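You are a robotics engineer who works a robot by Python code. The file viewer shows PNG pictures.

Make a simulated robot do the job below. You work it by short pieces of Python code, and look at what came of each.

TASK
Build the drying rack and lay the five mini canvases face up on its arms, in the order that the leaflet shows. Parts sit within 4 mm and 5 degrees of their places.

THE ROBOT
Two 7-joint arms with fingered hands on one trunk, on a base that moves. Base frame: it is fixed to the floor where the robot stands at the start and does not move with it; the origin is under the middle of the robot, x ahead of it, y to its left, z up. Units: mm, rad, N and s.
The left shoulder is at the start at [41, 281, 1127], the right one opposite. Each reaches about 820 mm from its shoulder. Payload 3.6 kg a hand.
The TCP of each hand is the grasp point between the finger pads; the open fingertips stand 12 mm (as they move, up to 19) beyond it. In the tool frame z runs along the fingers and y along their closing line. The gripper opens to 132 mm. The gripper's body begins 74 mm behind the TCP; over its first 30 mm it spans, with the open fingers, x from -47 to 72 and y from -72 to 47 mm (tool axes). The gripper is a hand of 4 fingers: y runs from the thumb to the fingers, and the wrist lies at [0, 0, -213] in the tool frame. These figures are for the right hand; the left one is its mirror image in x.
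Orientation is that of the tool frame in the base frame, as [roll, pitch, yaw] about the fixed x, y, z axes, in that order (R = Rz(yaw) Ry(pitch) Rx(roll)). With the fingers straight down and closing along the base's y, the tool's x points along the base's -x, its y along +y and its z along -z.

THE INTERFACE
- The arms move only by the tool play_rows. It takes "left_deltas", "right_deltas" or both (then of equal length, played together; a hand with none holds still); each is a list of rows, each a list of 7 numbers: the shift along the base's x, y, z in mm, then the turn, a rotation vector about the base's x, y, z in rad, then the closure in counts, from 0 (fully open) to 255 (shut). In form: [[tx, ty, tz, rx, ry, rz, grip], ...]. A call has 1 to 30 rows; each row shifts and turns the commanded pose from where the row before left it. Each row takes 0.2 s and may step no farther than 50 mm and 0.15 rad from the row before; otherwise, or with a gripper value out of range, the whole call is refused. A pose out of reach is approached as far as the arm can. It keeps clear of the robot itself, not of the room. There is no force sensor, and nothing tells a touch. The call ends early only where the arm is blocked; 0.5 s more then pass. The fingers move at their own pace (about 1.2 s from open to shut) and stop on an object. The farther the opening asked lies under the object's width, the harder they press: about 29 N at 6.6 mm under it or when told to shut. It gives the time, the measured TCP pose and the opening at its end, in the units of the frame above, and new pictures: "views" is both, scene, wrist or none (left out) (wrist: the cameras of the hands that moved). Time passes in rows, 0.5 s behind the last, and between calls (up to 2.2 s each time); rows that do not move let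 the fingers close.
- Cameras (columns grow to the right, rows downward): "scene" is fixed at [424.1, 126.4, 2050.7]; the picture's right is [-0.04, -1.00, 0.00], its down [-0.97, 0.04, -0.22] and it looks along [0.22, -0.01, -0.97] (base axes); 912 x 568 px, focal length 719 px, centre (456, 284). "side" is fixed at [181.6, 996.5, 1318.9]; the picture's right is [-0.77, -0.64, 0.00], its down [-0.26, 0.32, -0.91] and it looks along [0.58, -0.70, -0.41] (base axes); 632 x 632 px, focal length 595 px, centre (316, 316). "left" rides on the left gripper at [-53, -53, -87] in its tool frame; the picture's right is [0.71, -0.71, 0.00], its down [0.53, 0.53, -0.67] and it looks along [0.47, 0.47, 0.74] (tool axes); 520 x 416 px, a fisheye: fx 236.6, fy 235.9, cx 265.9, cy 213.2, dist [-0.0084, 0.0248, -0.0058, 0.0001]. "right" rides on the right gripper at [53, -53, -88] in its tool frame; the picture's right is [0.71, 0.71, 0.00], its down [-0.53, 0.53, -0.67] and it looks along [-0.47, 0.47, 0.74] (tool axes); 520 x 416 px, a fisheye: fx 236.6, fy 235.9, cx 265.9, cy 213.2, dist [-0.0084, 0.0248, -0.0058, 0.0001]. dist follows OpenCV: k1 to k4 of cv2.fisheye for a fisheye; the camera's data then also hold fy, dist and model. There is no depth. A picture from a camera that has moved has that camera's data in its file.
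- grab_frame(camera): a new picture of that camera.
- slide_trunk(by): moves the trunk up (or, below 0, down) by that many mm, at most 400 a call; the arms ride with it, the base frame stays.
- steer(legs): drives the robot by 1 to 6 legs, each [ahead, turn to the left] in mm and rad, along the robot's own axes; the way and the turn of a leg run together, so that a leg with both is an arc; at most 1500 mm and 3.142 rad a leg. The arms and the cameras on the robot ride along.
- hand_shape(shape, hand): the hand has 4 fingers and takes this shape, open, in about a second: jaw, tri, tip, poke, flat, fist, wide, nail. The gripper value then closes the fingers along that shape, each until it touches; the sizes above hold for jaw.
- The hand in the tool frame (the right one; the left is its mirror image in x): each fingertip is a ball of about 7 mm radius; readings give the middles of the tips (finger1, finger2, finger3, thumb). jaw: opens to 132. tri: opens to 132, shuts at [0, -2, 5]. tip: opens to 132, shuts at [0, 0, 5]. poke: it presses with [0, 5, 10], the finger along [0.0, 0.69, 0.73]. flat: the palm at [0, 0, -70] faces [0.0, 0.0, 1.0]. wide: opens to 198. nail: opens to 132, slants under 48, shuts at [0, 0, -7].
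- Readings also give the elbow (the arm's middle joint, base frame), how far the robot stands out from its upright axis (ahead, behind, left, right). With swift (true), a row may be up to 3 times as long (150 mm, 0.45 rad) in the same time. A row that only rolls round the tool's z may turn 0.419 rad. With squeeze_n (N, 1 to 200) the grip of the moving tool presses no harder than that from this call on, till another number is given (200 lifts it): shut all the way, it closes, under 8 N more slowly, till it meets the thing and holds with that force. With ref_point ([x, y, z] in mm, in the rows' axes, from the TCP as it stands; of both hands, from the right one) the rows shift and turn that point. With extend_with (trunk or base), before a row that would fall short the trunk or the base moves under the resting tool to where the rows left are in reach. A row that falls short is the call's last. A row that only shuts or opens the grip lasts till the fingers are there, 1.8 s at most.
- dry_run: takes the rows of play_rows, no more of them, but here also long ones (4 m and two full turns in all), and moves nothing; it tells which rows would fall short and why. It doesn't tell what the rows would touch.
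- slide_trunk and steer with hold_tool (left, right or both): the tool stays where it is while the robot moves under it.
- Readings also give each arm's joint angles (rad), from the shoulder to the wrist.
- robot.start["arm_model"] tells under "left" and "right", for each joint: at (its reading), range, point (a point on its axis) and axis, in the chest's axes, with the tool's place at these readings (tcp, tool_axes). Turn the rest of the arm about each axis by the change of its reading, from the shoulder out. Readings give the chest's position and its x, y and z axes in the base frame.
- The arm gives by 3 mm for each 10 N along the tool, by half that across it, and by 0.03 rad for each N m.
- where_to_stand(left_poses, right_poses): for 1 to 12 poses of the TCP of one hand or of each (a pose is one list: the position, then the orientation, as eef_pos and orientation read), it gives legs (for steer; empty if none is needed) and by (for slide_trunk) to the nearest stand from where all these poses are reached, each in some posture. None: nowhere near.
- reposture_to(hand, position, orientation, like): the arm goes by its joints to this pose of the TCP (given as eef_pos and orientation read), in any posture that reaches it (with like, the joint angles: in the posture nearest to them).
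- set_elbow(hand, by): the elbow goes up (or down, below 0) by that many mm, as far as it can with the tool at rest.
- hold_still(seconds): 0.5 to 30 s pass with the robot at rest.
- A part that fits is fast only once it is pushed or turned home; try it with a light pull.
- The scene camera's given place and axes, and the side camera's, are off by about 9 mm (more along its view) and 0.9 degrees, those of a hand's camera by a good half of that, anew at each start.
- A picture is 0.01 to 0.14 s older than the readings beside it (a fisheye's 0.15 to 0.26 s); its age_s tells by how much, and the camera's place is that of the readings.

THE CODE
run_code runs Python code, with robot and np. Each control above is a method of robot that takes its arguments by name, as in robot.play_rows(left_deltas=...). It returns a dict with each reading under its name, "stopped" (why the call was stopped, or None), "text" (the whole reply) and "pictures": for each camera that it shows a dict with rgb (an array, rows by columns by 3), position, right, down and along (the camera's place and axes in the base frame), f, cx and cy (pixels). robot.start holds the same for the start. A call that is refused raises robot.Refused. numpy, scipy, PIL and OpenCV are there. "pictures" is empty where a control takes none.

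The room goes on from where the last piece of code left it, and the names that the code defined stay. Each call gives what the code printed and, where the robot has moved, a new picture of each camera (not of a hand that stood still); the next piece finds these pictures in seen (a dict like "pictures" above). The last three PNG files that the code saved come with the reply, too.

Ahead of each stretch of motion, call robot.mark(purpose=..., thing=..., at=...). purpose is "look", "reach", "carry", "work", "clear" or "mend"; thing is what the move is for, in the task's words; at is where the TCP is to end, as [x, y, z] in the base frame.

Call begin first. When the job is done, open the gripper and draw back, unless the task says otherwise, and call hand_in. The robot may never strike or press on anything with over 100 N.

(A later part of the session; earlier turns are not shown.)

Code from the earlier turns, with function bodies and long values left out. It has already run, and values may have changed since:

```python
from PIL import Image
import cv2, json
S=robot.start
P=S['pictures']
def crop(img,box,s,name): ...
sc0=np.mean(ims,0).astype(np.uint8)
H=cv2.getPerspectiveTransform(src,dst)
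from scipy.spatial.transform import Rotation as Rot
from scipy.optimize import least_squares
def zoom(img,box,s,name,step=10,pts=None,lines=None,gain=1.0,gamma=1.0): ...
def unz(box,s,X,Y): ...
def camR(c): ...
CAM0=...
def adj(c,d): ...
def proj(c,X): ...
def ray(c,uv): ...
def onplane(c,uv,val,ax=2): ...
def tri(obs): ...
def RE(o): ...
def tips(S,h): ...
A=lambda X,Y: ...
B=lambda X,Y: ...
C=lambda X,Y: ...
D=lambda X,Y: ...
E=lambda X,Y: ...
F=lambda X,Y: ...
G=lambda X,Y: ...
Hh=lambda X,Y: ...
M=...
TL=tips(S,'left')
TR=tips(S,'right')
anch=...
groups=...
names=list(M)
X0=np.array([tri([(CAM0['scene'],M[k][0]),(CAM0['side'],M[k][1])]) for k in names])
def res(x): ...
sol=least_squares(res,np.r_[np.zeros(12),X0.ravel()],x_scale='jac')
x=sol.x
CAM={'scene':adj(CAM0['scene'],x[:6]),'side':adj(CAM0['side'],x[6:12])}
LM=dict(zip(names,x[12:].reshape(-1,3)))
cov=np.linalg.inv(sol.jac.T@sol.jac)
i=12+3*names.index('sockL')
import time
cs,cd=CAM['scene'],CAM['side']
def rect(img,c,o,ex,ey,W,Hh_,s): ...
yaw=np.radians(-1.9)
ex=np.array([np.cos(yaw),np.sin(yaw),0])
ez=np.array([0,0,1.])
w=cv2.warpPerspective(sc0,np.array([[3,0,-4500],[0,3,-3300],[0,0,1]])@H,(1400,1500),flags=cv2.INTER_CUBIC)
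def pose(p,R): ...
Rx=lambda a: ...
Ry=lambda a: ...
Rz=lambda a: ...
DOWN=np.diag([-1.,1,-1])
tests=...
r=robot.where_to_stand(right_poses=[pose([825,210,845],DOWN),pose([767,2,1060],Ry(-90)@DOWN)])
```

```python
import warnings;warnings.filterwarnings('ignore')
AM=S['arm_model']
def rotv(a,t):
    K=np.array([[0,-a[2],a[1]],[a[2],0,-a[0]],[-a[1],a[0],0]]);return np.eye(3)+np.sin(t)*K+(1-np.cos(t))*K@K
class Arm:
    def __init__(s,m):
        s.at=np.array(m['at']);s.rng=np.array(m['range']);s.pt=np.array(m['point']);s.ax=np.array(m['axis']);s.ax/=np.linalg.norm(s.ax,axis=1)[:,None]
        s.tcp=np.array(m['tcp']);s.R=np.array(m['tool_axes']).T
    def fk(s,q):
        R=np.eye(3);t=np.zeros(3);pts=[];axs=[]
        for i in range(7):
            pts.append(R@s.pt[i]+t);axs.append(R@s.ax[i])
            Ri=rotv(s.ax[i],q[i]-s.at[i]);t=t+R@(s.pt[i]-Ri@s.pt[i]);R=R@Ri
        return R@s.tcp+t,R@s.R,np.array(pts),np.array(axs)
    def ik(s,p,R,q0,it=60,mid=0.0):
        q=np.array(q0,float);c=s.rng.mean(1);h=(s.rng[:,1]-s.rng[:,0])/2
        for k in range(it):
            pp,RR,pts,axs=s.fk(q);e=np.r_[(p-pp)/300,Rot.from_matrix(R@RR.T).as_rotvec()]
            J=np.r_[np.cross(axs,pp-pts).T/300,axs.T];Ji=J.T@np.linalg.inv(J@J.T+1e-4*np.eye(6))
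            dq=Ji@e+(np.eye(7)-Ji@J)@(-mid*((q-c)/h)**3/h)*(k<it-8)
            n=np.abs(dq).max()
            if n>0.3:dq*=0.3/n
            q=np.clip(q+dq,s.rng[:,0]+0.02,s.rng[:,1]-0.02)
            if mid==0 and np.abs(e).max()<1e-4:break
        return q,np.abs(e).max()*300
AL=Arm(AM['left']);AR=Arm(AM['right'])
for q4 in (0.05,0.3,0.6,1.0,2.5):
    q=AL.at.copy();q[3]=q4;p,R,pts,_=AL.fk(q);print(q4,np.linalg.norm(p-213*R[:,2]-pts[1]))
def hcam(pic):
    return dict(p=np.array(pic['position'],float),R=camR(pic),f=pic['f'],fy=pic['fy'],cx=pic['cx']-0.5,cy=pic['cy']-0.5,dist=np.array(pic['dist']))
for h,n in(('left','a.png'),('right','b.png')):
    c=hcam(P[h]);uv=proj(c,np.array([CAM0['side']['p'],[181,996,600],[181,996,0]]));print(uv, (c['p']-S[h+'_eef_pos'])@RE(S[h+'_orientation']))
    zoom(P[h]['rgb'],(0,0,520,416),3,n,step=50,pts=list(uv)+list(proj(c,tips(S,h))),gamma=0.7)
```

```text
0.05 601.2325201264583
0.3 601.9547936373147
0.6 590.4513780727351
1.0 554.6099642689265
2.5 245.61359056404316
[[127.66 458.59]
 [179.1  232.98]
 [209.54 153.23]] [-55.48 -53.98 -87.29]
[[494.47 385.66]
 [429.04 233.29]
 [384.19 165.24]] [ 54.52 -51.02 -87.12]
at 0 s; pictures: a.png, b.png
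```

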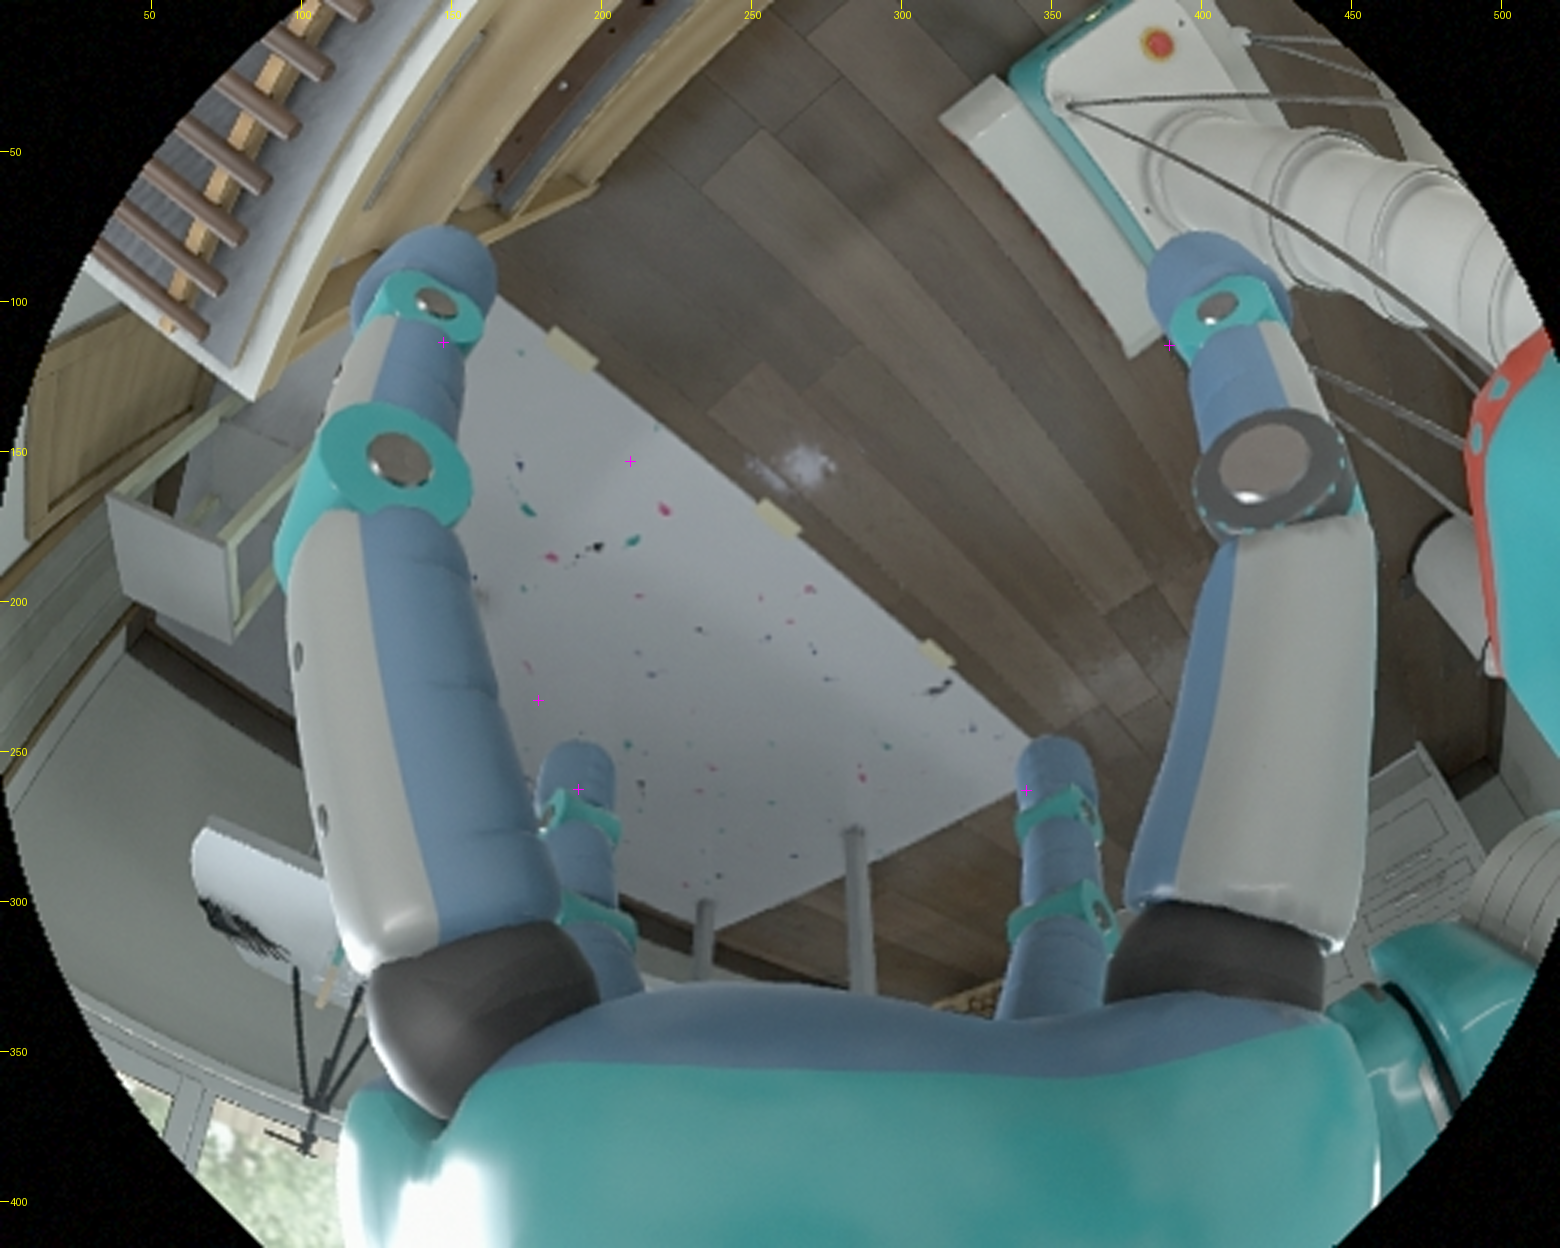

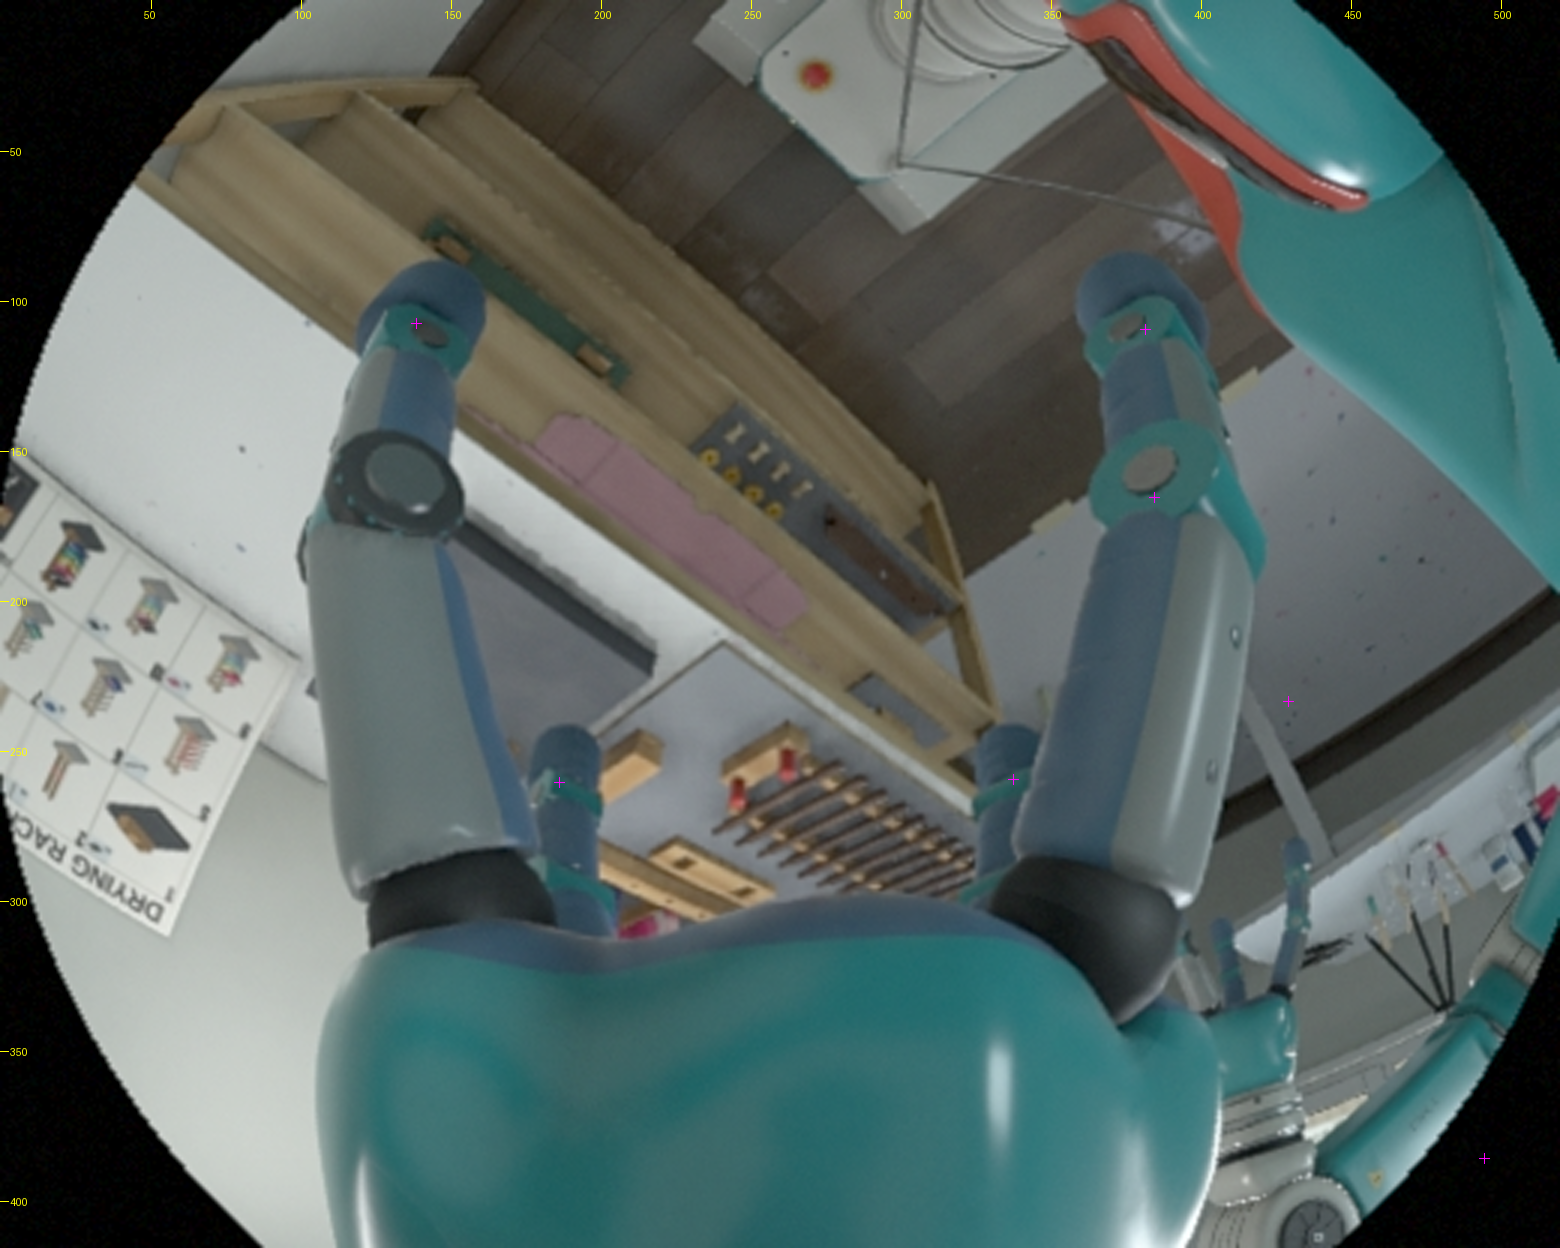

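```python
YAW=-1.9
def HD(psi,tilt=0): return Rz(YAW)@Ry(-tilt)@Rz(psi)@DOWN     # hand down, leaning toward the robot by tilt
UP2=Rz(YAW)@Ry(-90)@Rz(-YAW)          # post 2, pegs: stand up
UP1=Rz(YAW)@Ry(-90)@Rz(-90)@Rz(-YAW)  # post 1
CV=Rz(YAW)@np.array([[0,0,-1],[1,0,0],[0,-1,0.]])@Rz(-YAW)   # canvas: top edge to the front, face up
print(CV@[0,-1,0],CV@[0,0,1],np.linalg.det(CV))
def chestT(st):
    bx,by,th,dz=st;Rb=Rz(th);Rc=Rb@np.array(S['chest axes']).T
    return np.array([bx,by,0])+Rb@np.array([10.2,0.4,1122.9+dz]),Rc
rs=np.random.RandomState(0)
def margin(q): return np.minimum(q-AL.rng[:,0],AL.rng[:,1]-q)
def best(st,p,R,seeds=None):
    pc,Rc=chestT(st);pl=Rc.T@(np.array(p,float)-pc);Rl=Rc.T@R;out=[]
    for q0 in (seeds or [AL.at,[1.2,0.5,0,1.2,0,0.5,0],[1.2,0.5,0,1.2,-1.5,1.0,0],[1.2,0.5,0,1.2,1.5,1.0,0]]):
        q,e=AL.ik(pl,Rl,q0,it=50,mid=0.3)
        if e<1 and q[5]>-0.3: out.append((margin(q).min(),q))
    if not out: return None
    return max(out,key=lambda t:t[0])[1]
keys={}
for psi in(-135,-45,45,135):
    keys[f'p2pick{psi}']=([770,213,850],HD(psi));keys[f'p2put{psi}']=([762,2,960],UP2@HD(psi))
    keys[f'p1pick{psi}']=([863,378,850],HD(psi,15));keys[f'p1put{psi}']=([762,92,960],UP1@HD(psi,15))
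    keys[f'cap{psi}']=([767,47,1205],HD(psi))
    keys[f'pegpick{psi}']=([570,298,872],HD(psi));keys[f'pegput{psi}']=([725,2,1173],UP2@HD(psi))
    keys[f'rodpick{psi}']=([630,625,847],HD(psi));keys[f'rodlo{psi}']=([670,5,925],HD(psi));keys[f'rodhi{psi}']=([670,5,1125],HD(psi))
    keys[f'cvteal{psi}']=([960,592,935],HD(psi));keys[f'cvyel{psi}']=([950,250,935],HD(psi))
    keys[f'cvlo{psi}']=([645,50,935],CV@HD(psi));keys[f'cvloback{psi}']=([500,55,940],CV@HD(psi));keys[f'cvhi{psi}']=([645,50,1135],CV@HD(psi))
t=time.time()
for st in [(180,330,-60,60)]:
    print(st)
    for k in sorted(keys):
        q=best(st,*keys[k])
        if q is None: print(k,None);continue
        pc,Rc=chestT(st);el=pc+Rc@AL.fk(q)[2][3]
        print(k,q,'m %.2f'%margin(q).min(),el.round())
print(time.time()-t)
```

```text
[0.   0.03 1.  ] [-1.    0.03  0.  ] 1.0
(180, 330, -60, 60)
cap-135 [ 1.91  1.12 -1.5   1.12 -1.22  1.82 -2.51] m 0.19 [ 708.  319. 1338.]
cap-45 [ 1.95  1.13 -1.57  1.12 -1.18  1.79 -0.95] m 0.22 [ 705.  320. 1344.]
cap135 [ 1.94  1.13 -1.56  1.12 -1.19  1.8   2.2 ] m 0.21 [ 706.  320. 1343.]
cap45 [ 1.97  1.13 -1.61  1.12 -1.15  1.77  0.62] m 0.23 [ 703.  321. 1348.]
cvhi-135 [ 0.58 -0.14 -0.39  1.96  1.63  1.67 -1.68] m 0.26 [465. 258. 929.]
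cvhi-45 [ 0.58 -0.14 -0.39  1.96  1.63  1.66 -0.11] m 0.26 [464. 258. 929.]
cvhi135 [ 2.34  0.3  -2.42  1.98 -1.72  1.79 -1.12] m 0.15 [ 493.  175. 1392.]
cvhi45 [ 0.57 -0.14 -0.39  1.96  1.63  1.66  1.46] m 0.26 [464. 258. 929.]
cvlo-135 [ 0.26 -0.11 -0.47  1.61  1.58  1.57 -1.05] m 0.30 [441. 342. 887.]
cvlo-45 [ 0.26 -0.1  -0.47  1.61  1.58  1.57  0.52] m 0.30 [441. 342. 887.]
cvlo135 [ 0.26 -0.1  -0.47  1.61  1.58  1.57 -2.62] m 0.30 [442. 342. 887.]
cvlo45 [ 0.26 -0.1  -0.47  1.61  1.58  1.57  2.09] m 0.30 [441. 342. 887.]
cvloback-135 [ 0.19 -0.31 -0.73  1.51  1.38  1.8  -1.04] m 0.09 [369. 337. 898.]
cvloback-45 [ 0.19 -0.31 -0.74  1.51  1.38  1.81  0.53] m 0.09 [369. 337. 898.]
cvloback135 [ 0.16 -0.33 -0.71  1.51  1.35  1.78 -2.6 ] m 0.07 [361. 339. 899.]
cvloback45 [ 0.2  -0.3  -0.74  1.51  1.39  1.82  2.1 ] m 0.10 [372. 335. 898.]
cvteal-135 [1.24 1.08 2.15 1.1  1.56 1.46 1.44] m 0.42 [ 757.  389. 1180.]
cvteal-45 [-0.17  1.99 -0.9   1.1  -0.49  0.99 -2.4 ] m 0.58 [ 706.  576. 1285.]
cvteal135 [-0.66  1.48  0.52  1.07 -1.51  1.45  1.06] m 0.49 [ 678.  650. 1182.]
cvteal45 [-0.66  1.48  0.53  1.07 -1.51  1.45 -0.51] m 0.50 [ 678.  650. 1181.]
cvyel-135 None
cvyel-45 [ 1.    1.47 -1.16  1.14 -1.41  1.36 -1.46] m 0.64 [ 758.  459. 1203.]
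cvyel135 [ 0.98  1.47 -1.13  1.14 -1.42  1.37  1.68] m 0.63 [ 758.  460. 1200.]
cvyel45 [ 1.05  1.48 -1.25  1.14 -1.37  1.34  0.11] m 0.67 [ 758.  457. 1209.]
p1pick-135 [-0.13  1.81 -0.5   1.9  -1.87  0.81 -2.45] m 0.55 [ 716.  582. 1242.]
p1pick-45 [-0.36  1.71 -0.19  1.88 -1.91  0.92 -0.93] m 0.63 [ 710.  601. 1215.]
p1pick135 [-0.4   1.46  0.06  1.88 -2.03  1.17  2.09] m 0.63 [ 693.  628. 1151.]
p1pick45 [-0.38  1.67 -0.13  1.88 -1.93  0.96  0.62] m 0.63 [ 708.  606. 1205.]
p1put-135 [ 0.09  0.14 -0.22  1.95  1.94  1.1   1.91] m 0.54 [494. 423. 876.]
p1put-45 [ 0.16  0.37 -0.4   1.96  2.06  1.34 -2.69] m 0.31 [560. 436. 894.]
p1put135 [ 0.1   0.16 -0.24  1.95  1.95  1.12  0.35] m 0.56 [501. 425. 877.]
p1put45 [ 0.11  0.2  -0.27  1.95  1.97  1.16 -1.2 ] m 0.56 [511. 428. 879.]
p2pick-135 [ 0.76  1.45 -1.07  1.83 -1.7   1.2  -2.34] m 0.66 [ 754.  481. 1170.]
p2pick-45 [ 0.69  1.43 -0.97  1.83 -1.72  1.24 -0.78] m 0.68 [ 753.  485. 1159.]
p2pick135 [ 0.55  1.37 -0.77  1.82 -1.78  1.34  2.35] m 0.65 [ 748.  492. 1135.]
p2pick45 [ 0.7   1.43 -0.98  1.83 -1.72  1.24  0.8 ] m 0.68 [ 753.  485. 1161.]
p2put-135 [ 0.51  0.03 -0.26  1.41  1.78  1.43 -2.61] m 0.39 [513. 293. 916.]
p2put-45 [ 0.5  -0.01 -0.21  1.41  1.73  1.38 -1.05] m 0.39 [501. 291. 915.]
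p2put135 [ 0.49 -0.02 -0.19  1.41  1.71  1.37  2.09] m 0.38 [497. 290. 914.]
p2put45 [ 0.5  -0.01 -0.2   1.41  1.73  1.38  0.52] m 0.39 [500. 291. 914.]
pegpick-135 None
pegpick-45 None
pegpick135 None
pegpick45 None
pegput-135 [ 2.24  0.53 -2.39  1.77 -2.01  1.79 -1.42] m 0.17 [ 568.  198. 1385.]
pegput-45 [ 0.79 -0.06 -0.16  1.75  1.8   1.56 -1.66] m 0.34 [508. 216. 971.]
pegput135 [ 0.79 -0.07 -0.14  1.75  1.79  1.54  1.48] m 0.33 [504. 216. 970.]
pegput45 [ 0.79 -0.07 -0.15  1.75  1.79  1.55 -0.09] m 0.33 [505. 216. 971.]
rodhi-135 [ 1.81  1.03 -1.47  1.41 -1.23  1.63 -2.17] m 0.38 [ 707.  291. 1312.]
rodhi-45 [ 1.84  1.04 -1.52  1.41 -1.2   1.6  -0.61] m 0.41 [ 704.  292. 1318.]
rodhi135 [ 1.83  1.04 -1.5   1.41 -1.22  1.61  2.54] m 0.39 [ 705.  291. 1316.]
rodhi45 [ 1.88  1.04 -1.58  1.41 -1.17  1.57  0.95] m 0.43 [ 701.  293. 1326.]
rodlo-135 [ 1.42  0.95 -1.46  1.49 -1.51  1.33 -2.09] m 0.67 [ 724.  282. 1204.]
rodlo-45 [ 1.45  0.95 -1.5   1.49 -1.49  1.31 -0.52] m 0.69 [ 723.  280. 1209.]
rodlo135 [ 1.27  0.92 -1.21  1.49 -1.65  1.48  2.62] m 0.39 [ 725.  288. 1166.]
rodlo45 [ 1.49  0.95 -1.57  1.49 -1.45  1.27  1.04] m 0.73 [ 721.  278. 1219.]
rodpick-135 [1.16 1.   2.55 2.29 1.98 1.32 0.21] m 0.02 [ 750.  375. 1142.]
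rodpick-45 None
rodpick135 [-1.1   0.35  0.87  2.32 -2.09  1.6   1.24] m 0.05 [ 363.  738. 1066.]
rodpick45 [ 0.94  0.73  2.48  2.3   2.09  1.64 -2.78] m 0.09 [ 715.  348. 1053.]
4.663281679153442
at 0 s; pictures: none, as the robot has not moved
```

```python
sel=['p2pick-45','p2put-45','p1pick45','p1put45','cap-45','pegpick-45','pegput-45','rodpick-45','rodlo-45','rodhi-45','cvteal-45','cvyel-45','cvlo-45','cvloback-45','cvhi-45']
keys['rodnear-45']=([622,345,847],HD(-45));keys['pegputL-45']=([690,92,1173],UP2@HD(-45));keys['cvhiback-45']=([500,55,1140],CV@HD(-45))
sel+=['rodnear-45','pegputL-45','cvhiback-45']
def bxmax(by,th):
    c=np.array([[258,218],[258,-218],[-250,218],[-250,-218]])@Rz(th)[:2,:2].T
    return min(521+0.011*(by+k[1])-k[0] for k in c)-25
print(' '.join(s[:7].rjust(7) for s in sel))
for th in(-45,-60,-75):
  for by in(280,380):
    for dz in(100,190):
        st=(round(bxmax(by,th)),by,th,dz);o=[]
        for k in sel:
            q=best(st,*keys[k]);o.append('   None' if q is None else '%7.2f'%margin(q).min())
        print(' '.join(o),st)
```

```text
p2pick- p2put-4 p1pick4 p1put45  cap-45 pegpick pegput- rodpick rodlo-4 rodhi-4 cvteal- cvyel-4 cvlo-45 cvlobac cvhi-45 rodnear pegputL cvhibac
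   0.81    0.34    0.89    0.60    0.28    0.12    0.32    0.17    0.72    0.47    0.54    0.48    0.28    0.10    0.25    0.24    0.34    0.14 (162, 280, -45, 100)
   0.97    0.26    0.84    0.56    0.43    0.34    0.32    0.27    0.84    0.59    None    None    0.24    0.07    0.28    0.47    0.37    0.08 (162, 280, -45, 190)
   0.81    None    0.93    0.46    None    0.36    0.34    0.27    None    None    0.66    None    0.19    None    0.18    0.41    0.27    0.08 (163, 380, -45, 100)
   0.88    None    0.87    0.41    None    0.56    0.35    0.48    None    0.26    0.50    None    None    None    0.17    0.63    0.27    0.02 (163, 380, -45, 190)
   0.65    0.42    0.59    0.53    0.30    None    0.37    None    0.72    0.46    0.54    0.75    0.34    0.15    0.29    0.05    0.21    0.17 (180, 280, -60, 100)
   0.85    0.40    0.72    0.62    0.44    0.14    0.38    0.03    0.82    0.60    0.65    0.89    0.32    0.13    0.32    0.29    0.33    0.13 (180, 280, -60, 190)
   0.87    0.34    0.71    0.55    0.27    0.09    0.32    0.03    0.72    0.45    0.68    0.70    0.25    0.04    0.25    0.15    0.32    0.09 (181, 380, -60, 100)
   0.99    0.22    0.72    0.52    0.43    0.31    0.32    0.10    0.85    0.57    0.90    0.71    0.20    None    0.26    0.39    0.34    0.05 (181, 380, -60, 190)
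   0.38    0.43    0.31    0.31    0.48    None    0.26    None    0.45    0.40    0.14    0.52    0.33    0.13    0.17    None    None    0.21 (220, 280, -75, 100)
   0.57    0.42    0.36    0.60    0.42    None    0.38    None    0.59    0.39    0.25    0.79    0.32    0.11    0.32    0.18    0.10    0.20 (220, 280, -75, 190)
   0.52    0.39    0.41    0.55    0.36    None    0.35    None    0.72    0.45    0.18    0.84    0.27    0.07    0.27    None    0.31    0.11 (221, 380, -75, 100)
   0.72    0.37    0.48    0.54    0.42    0.10    0.36    None    0.86    0.58    0.27    0.97    0.25    0.04    0.28    0.20    0.34    0.08 (221, 380, -75, 190)
at 0 s; pictures: none, as the robot has not moved
```

```python
def rv(R): return Rot.from_matrix(R).as_rotvec()
def RV(v): return Rot.from_rotvec(v).as_matrix()
def torows(p,R,wps,g=0):
    rows=[]
    for w in wps:
        q=np.array(w[0],float);rows.append([*map(float,q-p),*map(float,rv(w[1]@R.T)),g]);p,R=q,w[1]
    return rows
pL,RL=np.array(S['left_eef_pos']),RE(S['left_orientation'])
def tostand(st,wps):
    bx,by,th,dz=st;Rb=Rz(th)
    return [(Rb.T@(np.array(w[0],float)-[bx,by,dz])+[-1.5,-0.8,0],Rb.T@w[1]) for w in wps]
def up(k,d): return (np.array(keys[k][0])+d,keys[k][1])
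st=(162,280,-45,120)
for name,w in dict(
  p2=[up('p2pick-45',[0,0,100]),keys['p2pick-45'],up('p2pick-45',[0,0,60]),up('p2put-45',[0,0,70]),keys['p2put-45']],
  p1=[up('p1pick45',[0,0,100]),keys['p1pick45'],up('p1pick45',[0,0,60]),up('p1put45',[0,0,70]),keys['p1put45']],
  cap=[([802,410,900],HD(-45)),([802,410,840],HD(-45)),([790,300,1200],HD(-45)),keys['cap-45']],
  peg=[up('pegpick-45',[0,0,100]),keys['pegpick-45'],up('pegpick-45',[0,0,60]),keys['pegputL-45'],keys['pegput-45']],
  rod=[up('rodpick-45',[0,0,100]),keys['rodpick-45'],keys['rodnear-45'],keys['rodlo-45'],keys['rodhi-45']],
  cv=[up('cvteal-45',[0,0,60]),keys['cvteal-45'],keys['cvyel-45'],up('cvyel-45',[0,0,60]),([700,250,1000],CV@HD(-45)),keys['cvloback-45'],keys['cvlo-45']]).items():
    r=robot.dry_run(left_deltas=torows(pL,RL,tostand(st,w)));print(name,r)
```

```text
p2 {'stopped': None, 'text': 'every row is in reach\nleft fingertips at the last pose, as now bent (base frame): [[658.0, 191.0, 892.0], [588.0, 267.0, 892.0], [588.0, 267.0, 789.0], [658.0, 191.0, 789.0]]', 'every row is in reach': '', 'left fingertips at the last pose, as now bent (base frame)': [[658.0, 191.0, 892.0], [588.0, 267.0, 892.0], [588.0, 267.0, 789.0], [658.0, 191.0, 789.0]], 'pictures': {}}
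p1 {'stopped': None, 'text': 'every row is in reach\nleft fingertips at the last pose, as now bent (base frame): [[584.0, 246.0, 892.0], [536.0, 337.0, 892.0], [536.0, 337.0, 789.0], [584.0, 246.0, 789.0]]', 'every row is in reach': '', 'left fingertips at the last pose, as now bent (base frame)': [[584.0, 246.0, 892.0], [536.0, 337.0, 892.0], [536.0, 337.0, 789.0], [584.0, 246.0, 789.0]], 'pictures': {}}
cap {'stopped': None, 'text': 'every row is in reach\nleft fingertips at the last pose, as now bent (base frame): [[664.0, 258.0, 1081.0], [593.0, 334.0, 1081.0], [518.0, 263.0, 1081.0], [588.0, 188.0, 1081.0]]', 'every row is in reach': '', 'left fingertips at the last pose, as now bent (base frame)': [[664.0, 258.0, 1081.0], [593.0, 334.0, 1081.0], [518.0, 263.0, 1081.0], [588.0, 188.0, 1081.0]], 'pictures': {}}
peg {'stopped': None, 'text': 'every row is in reach\nleft fingertips at the last pose, as now bent (base frame): [[632.0, 165.0, 1105.0], [562.0, 241.0, 1105.0], [562.0, 241.0, 1002.0], [632.0, 165.0, 1002.0]]', 'every row is in reach': '', 'left fingertips at the last pose, as now bent (base frame)': [[632.0, 165.0, 1105.0], [562.0, 241.0, 1105.0], [562.0, 241.0, 1002.0], [632.0, 165.0, 1002.0]], 'pictures': {}}
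rod {'stopped': None, 'text': 'every row is in reach\nleft fingertips at the last pose, as now bent (base frame): [[625.0, 160.0, 1001.0], [555.0, 236.0, 1001.0], [479.0, 165.0, 1001.0], [550.0, 90.0, 1001.0]]', 'every row is in reach': '', 'left fingertips at the last pose, as now bent (base frame)': [[625.0, 160.0, 1001.0], [555.0, 236.0, 1001.0], [479.0, 165.0, 1001.0], [550.0, 90.0, 1001.0]], 'pictures': {}}
cv {'stopped': None, 'text': 'left hand would fall short: row 5, 6, 7 (row 5: joint 5 at its end (1 is at the shoulder); short by 111.0 mm and 0.925 rad; another posture of the arm reaches the last pose; with extend_with the robot looks for a place from which the rows are in reach)\nleft fingertips at the last pose, as now bent (base frame): [[471.0, 218.0, 867.0], [471.0, 218.0, 764.0], [542.0, 143.0, 764.0], [542.0, 143.0, 867.0]]', 'left hand would fall short': 'row 5, 6, 7 (row 5: joint 5 at its end (1 is at the shoulder); short by 111.0 mm and 0.925 rad; another posture of the arm reaches the last pose; with extend_with the robot looks for a place from which the rows are in reach)', 'left fingertips at the last pose, as now bent (base frame)': [[471.0, 218.0, 867.0], [471.0, 218.0, 764.0], [542.0, 143.0, 764.0], [542.0, 143.0, 867.0]], 'pictures': {}}
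at 0 s; pictures: scene, side
```

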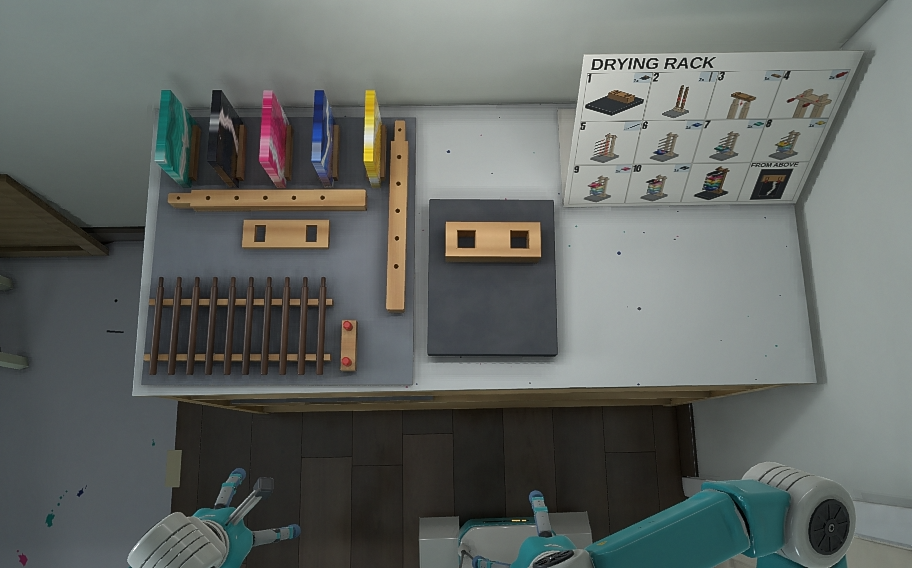

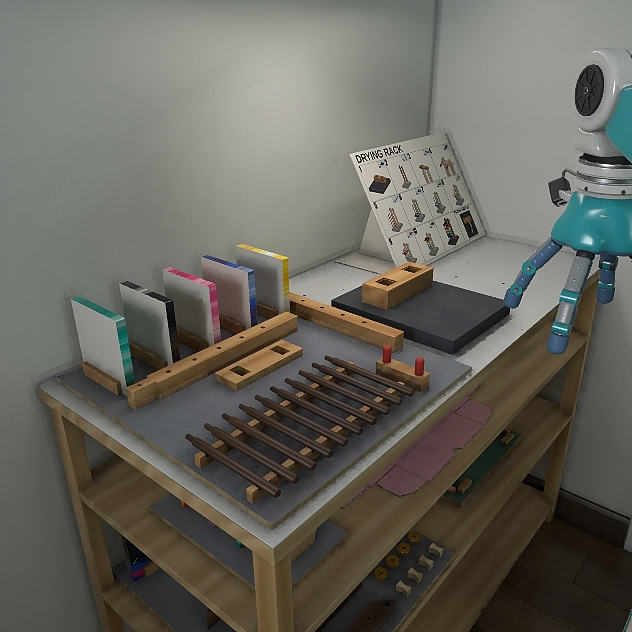

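```python
a=sc0[160:206,742:800].astype(float)/255
a=(np.clip(1.5*a**0.7,0,1)*255).astype(np.uint8)
Image.fromarray(a).resize((58*22,46*22),Image.NEAREST).save('a.png')
np.set_printoptions(linewidth=250)
print(sc0[166:203,756:786].mean(2).round().astype(int))
for n,a,b in [('TL',(555+143/5-.5,40+72/5-.5),(40+930/3-.5,120+101/3-.5)),('TR',(555+1543/5-.5,40+55/5-.5),(40+1213/3-.5,120+38/3-.5)),('BR',(555+1203/5-.5,40+818/5-.5),(40+1337/3-.5,120+345/3-.5)),('panel',(772,184),(40+1287/3,120+312/3))]:
    print(n,tri([(cs,a),(cd,b)]))
```

```text
[[ 75 139  61 ... 134  69  54]
 [146 149 138 ... 147 151 153]
 [139 139 139 ... 136 133 130]
 ...
 [136 134 131 ...  97  97  96]
 [113 113 115 ... 123 122 120]
 [126 127 127 ... 125 124 122]]
TL [ 993.7   -87.56 1083.7 ]
TR [ 987.11 -508.72 1082.33]
BR [ 835.42 -506.73  822.24]
panel [ 859.86 -451.14  860.45]
at 0 s; pictures: a.png
```

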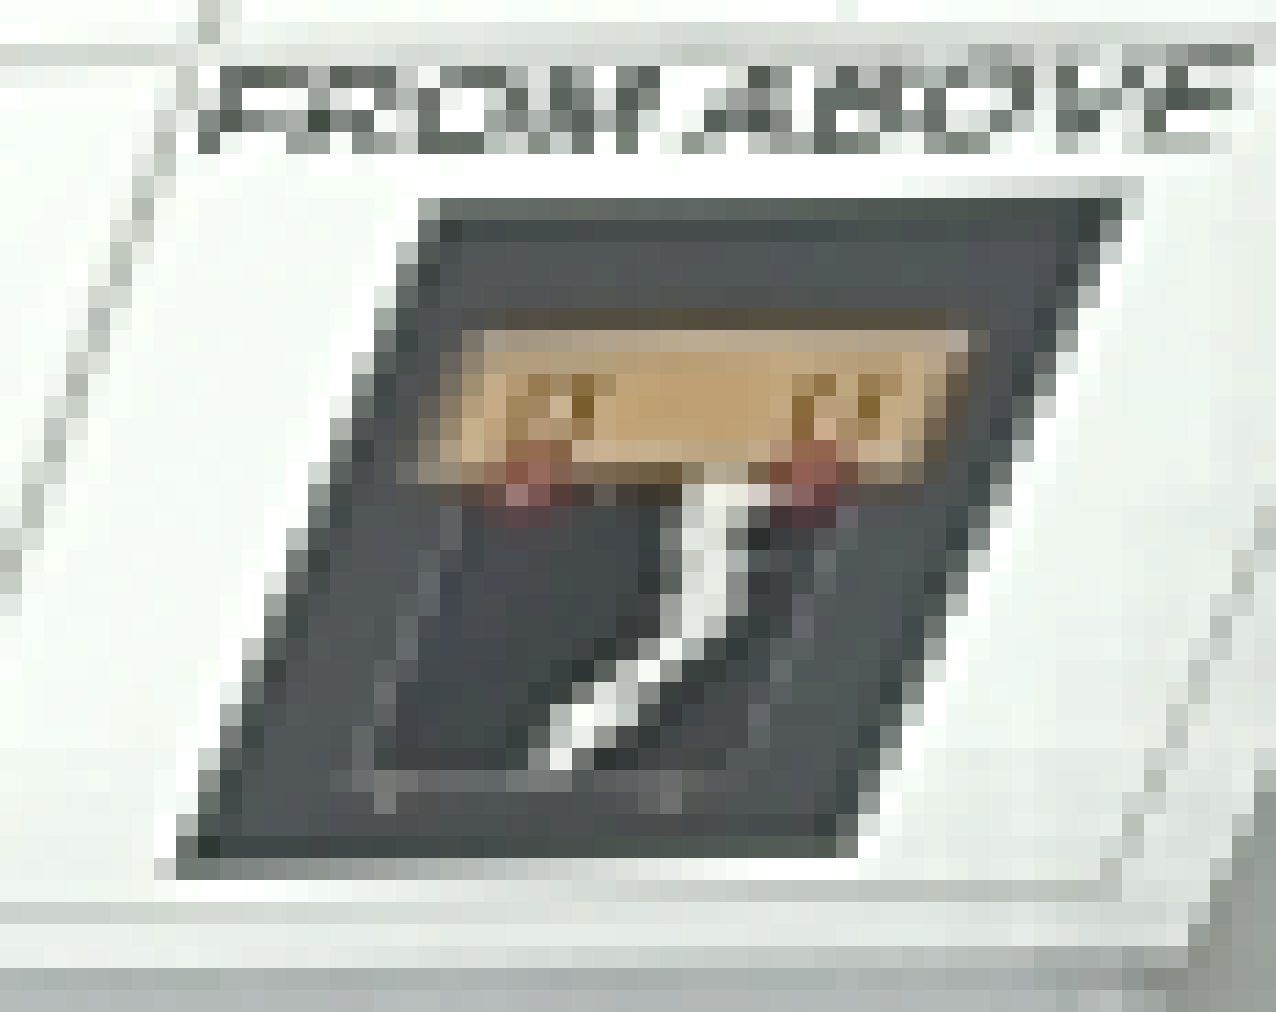

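```python
np.set_printoptions(precision=2,suppress=True,linewidth=160)
CMD={h:[np.array(S[h+'_eef_pos'],float),RE(S[h+'_orientation'])] for h in('left','right')}
GR={'left':0,'right':0}; LOG=[]; LAST=[S]
def W(p,R,g=None,v=45,r=40,w=0.135): return dict(p=np.array(p,float),R=R,g=g,v=v,r=r,w=w)
def path(h,wps,start=None,acc=0.4):
    """flowing path through waypoints (corners rounded by r mm); returns list of (p,R,g) for each row"""
    p0,R0=start[:2] if start else CMD[h]; g0=start[2] if start else GR[h]
    Ps=[p0]+[w['p'] for w in wps];Rs=[R0]+[w['R'] for w in wps];Gs=[g0]
    for w in wps: Gs.append(Gs[-1] if w['g'] is None else w['g'])
    n=len(wps);L=[max(np.linalg.norm(Ps[i+1]-Ps[i]),np.linalg.norm(rv(Rs[i+1]@Rs[i].T))*200,1e-6) for i in range(n)]
    def at(i,t): return Ps[i]+(Ps[i+1]-Ps[i])*t,RV(rv(Rs[i+1]@Rs[i].T)*t)@Rs[i],Gs[i]+(Gs[i+1]-Gs[i])*t
    def mix(a,b,t): return a[0]+(b[0]-a[0])*t,RV(rv(b[1]@a[1].T)*t)@a[1],a[2]+(b[2]-a[2])*t
    rad=[0]+[min(wps[i]['r'],L[i]*0.5,L[i+1]*0.5) for i in range(n-1)]+[0]
    Dn=[];V=[]
    for i in range(n):
        a,b=rad[i]/L[i],1-rad[i+1]/L[i]
        for t in np.linspace(a,b,40): Dn.append(at(i,t));V.append((wps[i]['v'],wps[i]['w']))
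        if i<n-1 and rad[i+1]>0:
            A_,B_,C_=at(i,b),at(i,1),at(i+1,rad[i+1]/L[i+1])
            for t in np.linspace(0,1,22)[1:-1]:
                Dn.append(mix(mix(A_,B_,t),mix(B_,C_,t),t));V.append((wps[i]['v']*(1-t)+wps[i+1]['v']*t,wps[i]['w']*(1-t)+wps[i+1]['w']*t))
    dt=np.array([max(np.linalg.norm(Dn[k+1][0]-Dn[k][0])/V[k+1][0],np.linalg.norm(rv(Dn[k+1][1]@Dn[k][1].T))/V[k+1][1],1e-9) for k in range(len(Dn)-1)])
    s=np.r_[0,np.cumsum(dt)];T=s[-1]
    N=1
    while True:
        sp=np.minimum(1,np.minimum(np.arange(1,N+1),np.arange(N,0,-1))*acc)
        if sp.sum()>=T-1e-6:break
        N+=1
    ss=np.cumsum(sp)/sp.sum()*T;out=[]
    for x in ss:
        k=min(np.searchsorted(s,x)-1,len(dt)-1);k=max(k,0);out.append(mix(Dn[k],Dn[k+1],min(1,(x-s[k])/dt[k])))
    out[-1]=(Ps[-1],Rs[-1],Gs[-1])
    return out
def mkrows(h,seq,start=None):
    p,R=start or CMD[h];rows=[]
    for q,Q,g in seq:
        rows.append([*map(float,q-p),*map(float,rv(Q@R.T)),int(round(g))]);p,R=q,Q
    return rows
def dry(h,seq):
    r=robot.dry_run(**{h+'_deltas':mkrows(h,seq)});return r['text'].split('\n')[0]
def fkw(r,h):
    a=AL if h=='left' else AR;p,R,pts,_=a.fk(r[h+'_joint angles']);Rc=np.array(r['chest axes']).T
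    return np.array(r['chest position'])+Rc@p,Rc@R
def rep(r,h):
    p=np.array(r[h+'_eef_pos']);R=RE(r[h+'_orientation'])
    print(h,'t',r['clock'],'stop',r['stopped'],'cmd',CMD[h][0],'read-cmd',p-CMD[h][0],'rot mrad',1000*rv(R@CMD[h][1].T),'w',r[h+'_gripper_width'])
    if h in r['pictures']:
        c=r['pictures'][h];print('  cam in cmd tool',(np.array(c['position'])-CMD[h][0])@CMD[h][1],'fk-cmd',fkw(r,h)[0]-CMD[h][0])
    print('  q',np.array(r[h+'_joint angles']),'elbow',r[h+'_elbow'],'chest',r['chest position'])
def play(views='both',**kw):
    seqs={h:list(kw.pop(h)) for h in('left','right') if h in kw};n=max(map(len,seqs.values()))
    for h in seqs: seqs[h]+= [seqs[h][-1]]*(n-len(seqs[h]))
    for i in range(0,n,30):
        a={h+'_deltas':mkrows(h,s[i:i+30]) for h,s in seqs.items()}
        r=robot.play_rows(views=views,**a,**kw)
        for h,s in seqs.items():
            e=s[i:i+30][-1];CMD[h]=[e[0].copy(),e[1].copy()];GR[h]=int(round(e[2]))
        LAST[0]=r;LOG.append(dict(r=r,cmd={h:(CMD[h][0].copy(),CMD[h][1].copy()) for h in CMD}))
        if r['stopped']: print(r['text']);break
    print('log',len(LOG)-1,'rows',n)
    for h in seqs: rep(r,h)
    return r
Rl=Rz(-15)@Ry(-55)@DOWN;pl=np.array([778,-385,962.])
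cp=pl+Rl@[54,-52,-87];Rcam=camR(P['right'])@CMD['right'][1]@Rl.T
c=hcam(P['right']);c['p']=cp;c['R']=Rcam
print(cp,proj(c,np.array([860,-451,860.])),np.linalg.norm(cp-[860,-451,860]))
seq=path('right',[W([480,-230,1090],Rz(-8)@Ry(-30)@DOWN,r=150),W(pl,Rl)])
print(len(seq),robot.dry_run(right_deltas=mkrows('right',seq))['text'])
```

```text
[ 665.79 -408.77  967.67] [252.43  65.81] 226.0420106073109
17 every row is in reach
right fingertips at the last pose, as now bent (base frame): [[740.0, -374.0, 900.0], [799.0, -315.0, 959.0], [820.0, -395.0, 1018.0], [761.0, -455.0, 959.0]]
at 0 s; pictures: scene, side
```

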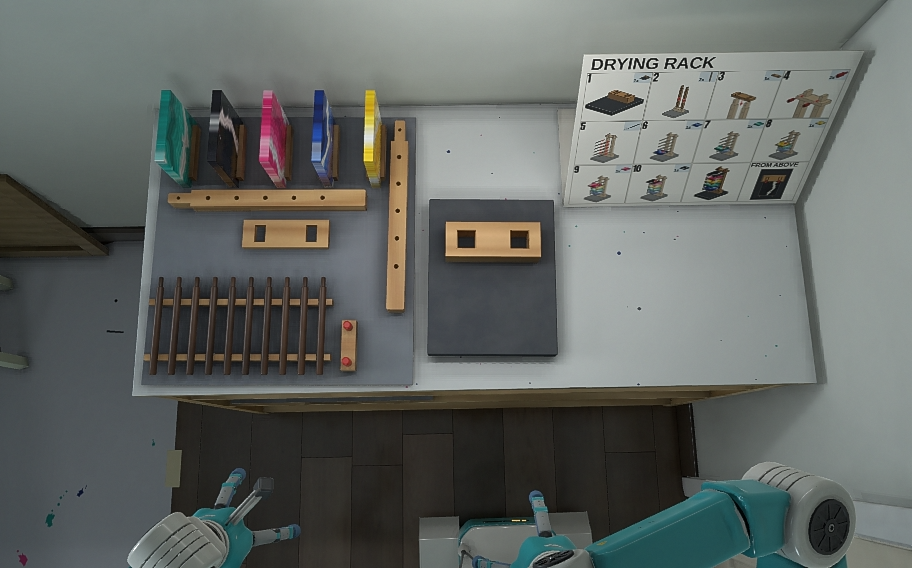

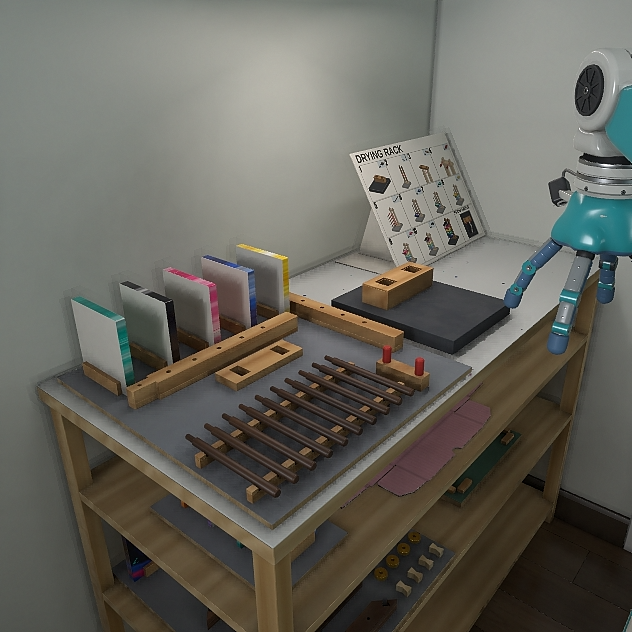

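```python
pl=np.array([782,-378,962.])
seq=path('right',[W([640,-140,1060],Rz(-8)@Ry(-35)@DOWN,r=160),W(pl,Rl)])
print(len(seq),dry('right',seq))
robot.mark(purpose='look',thing='leaflet',at=list(pl))
r=play(right=seq); seqR1=seq
im=r['pictures']['right']['rgb'];leafpic=r['pictures']['right']
zoom(im,(160,0,380,200),7,'a.png',gamma=0.7,gain=1.2)
```

```text
17 every row is in reach
log 0 rows 17
right t 4.5 stop None cmd [ 782. -378.  962.] read-cmd [ 0.   1.  -0.3] rot mrad [ 0.31 -0.15 -0.31] w 131.9
  cam in cmd tool [ 53.62 -52.11 -89.48] fk-cmd [-1.25  1.06  1.1 ]
  q [ 1.41  0.79 -1.37  0.88  0.86 -0.74 -0.54] elbow [335.3, -407.4, 1123.5] chest [9.4, -0.7, 1121.4]
at 5 s; pictures: scene, right, side, a.png
```

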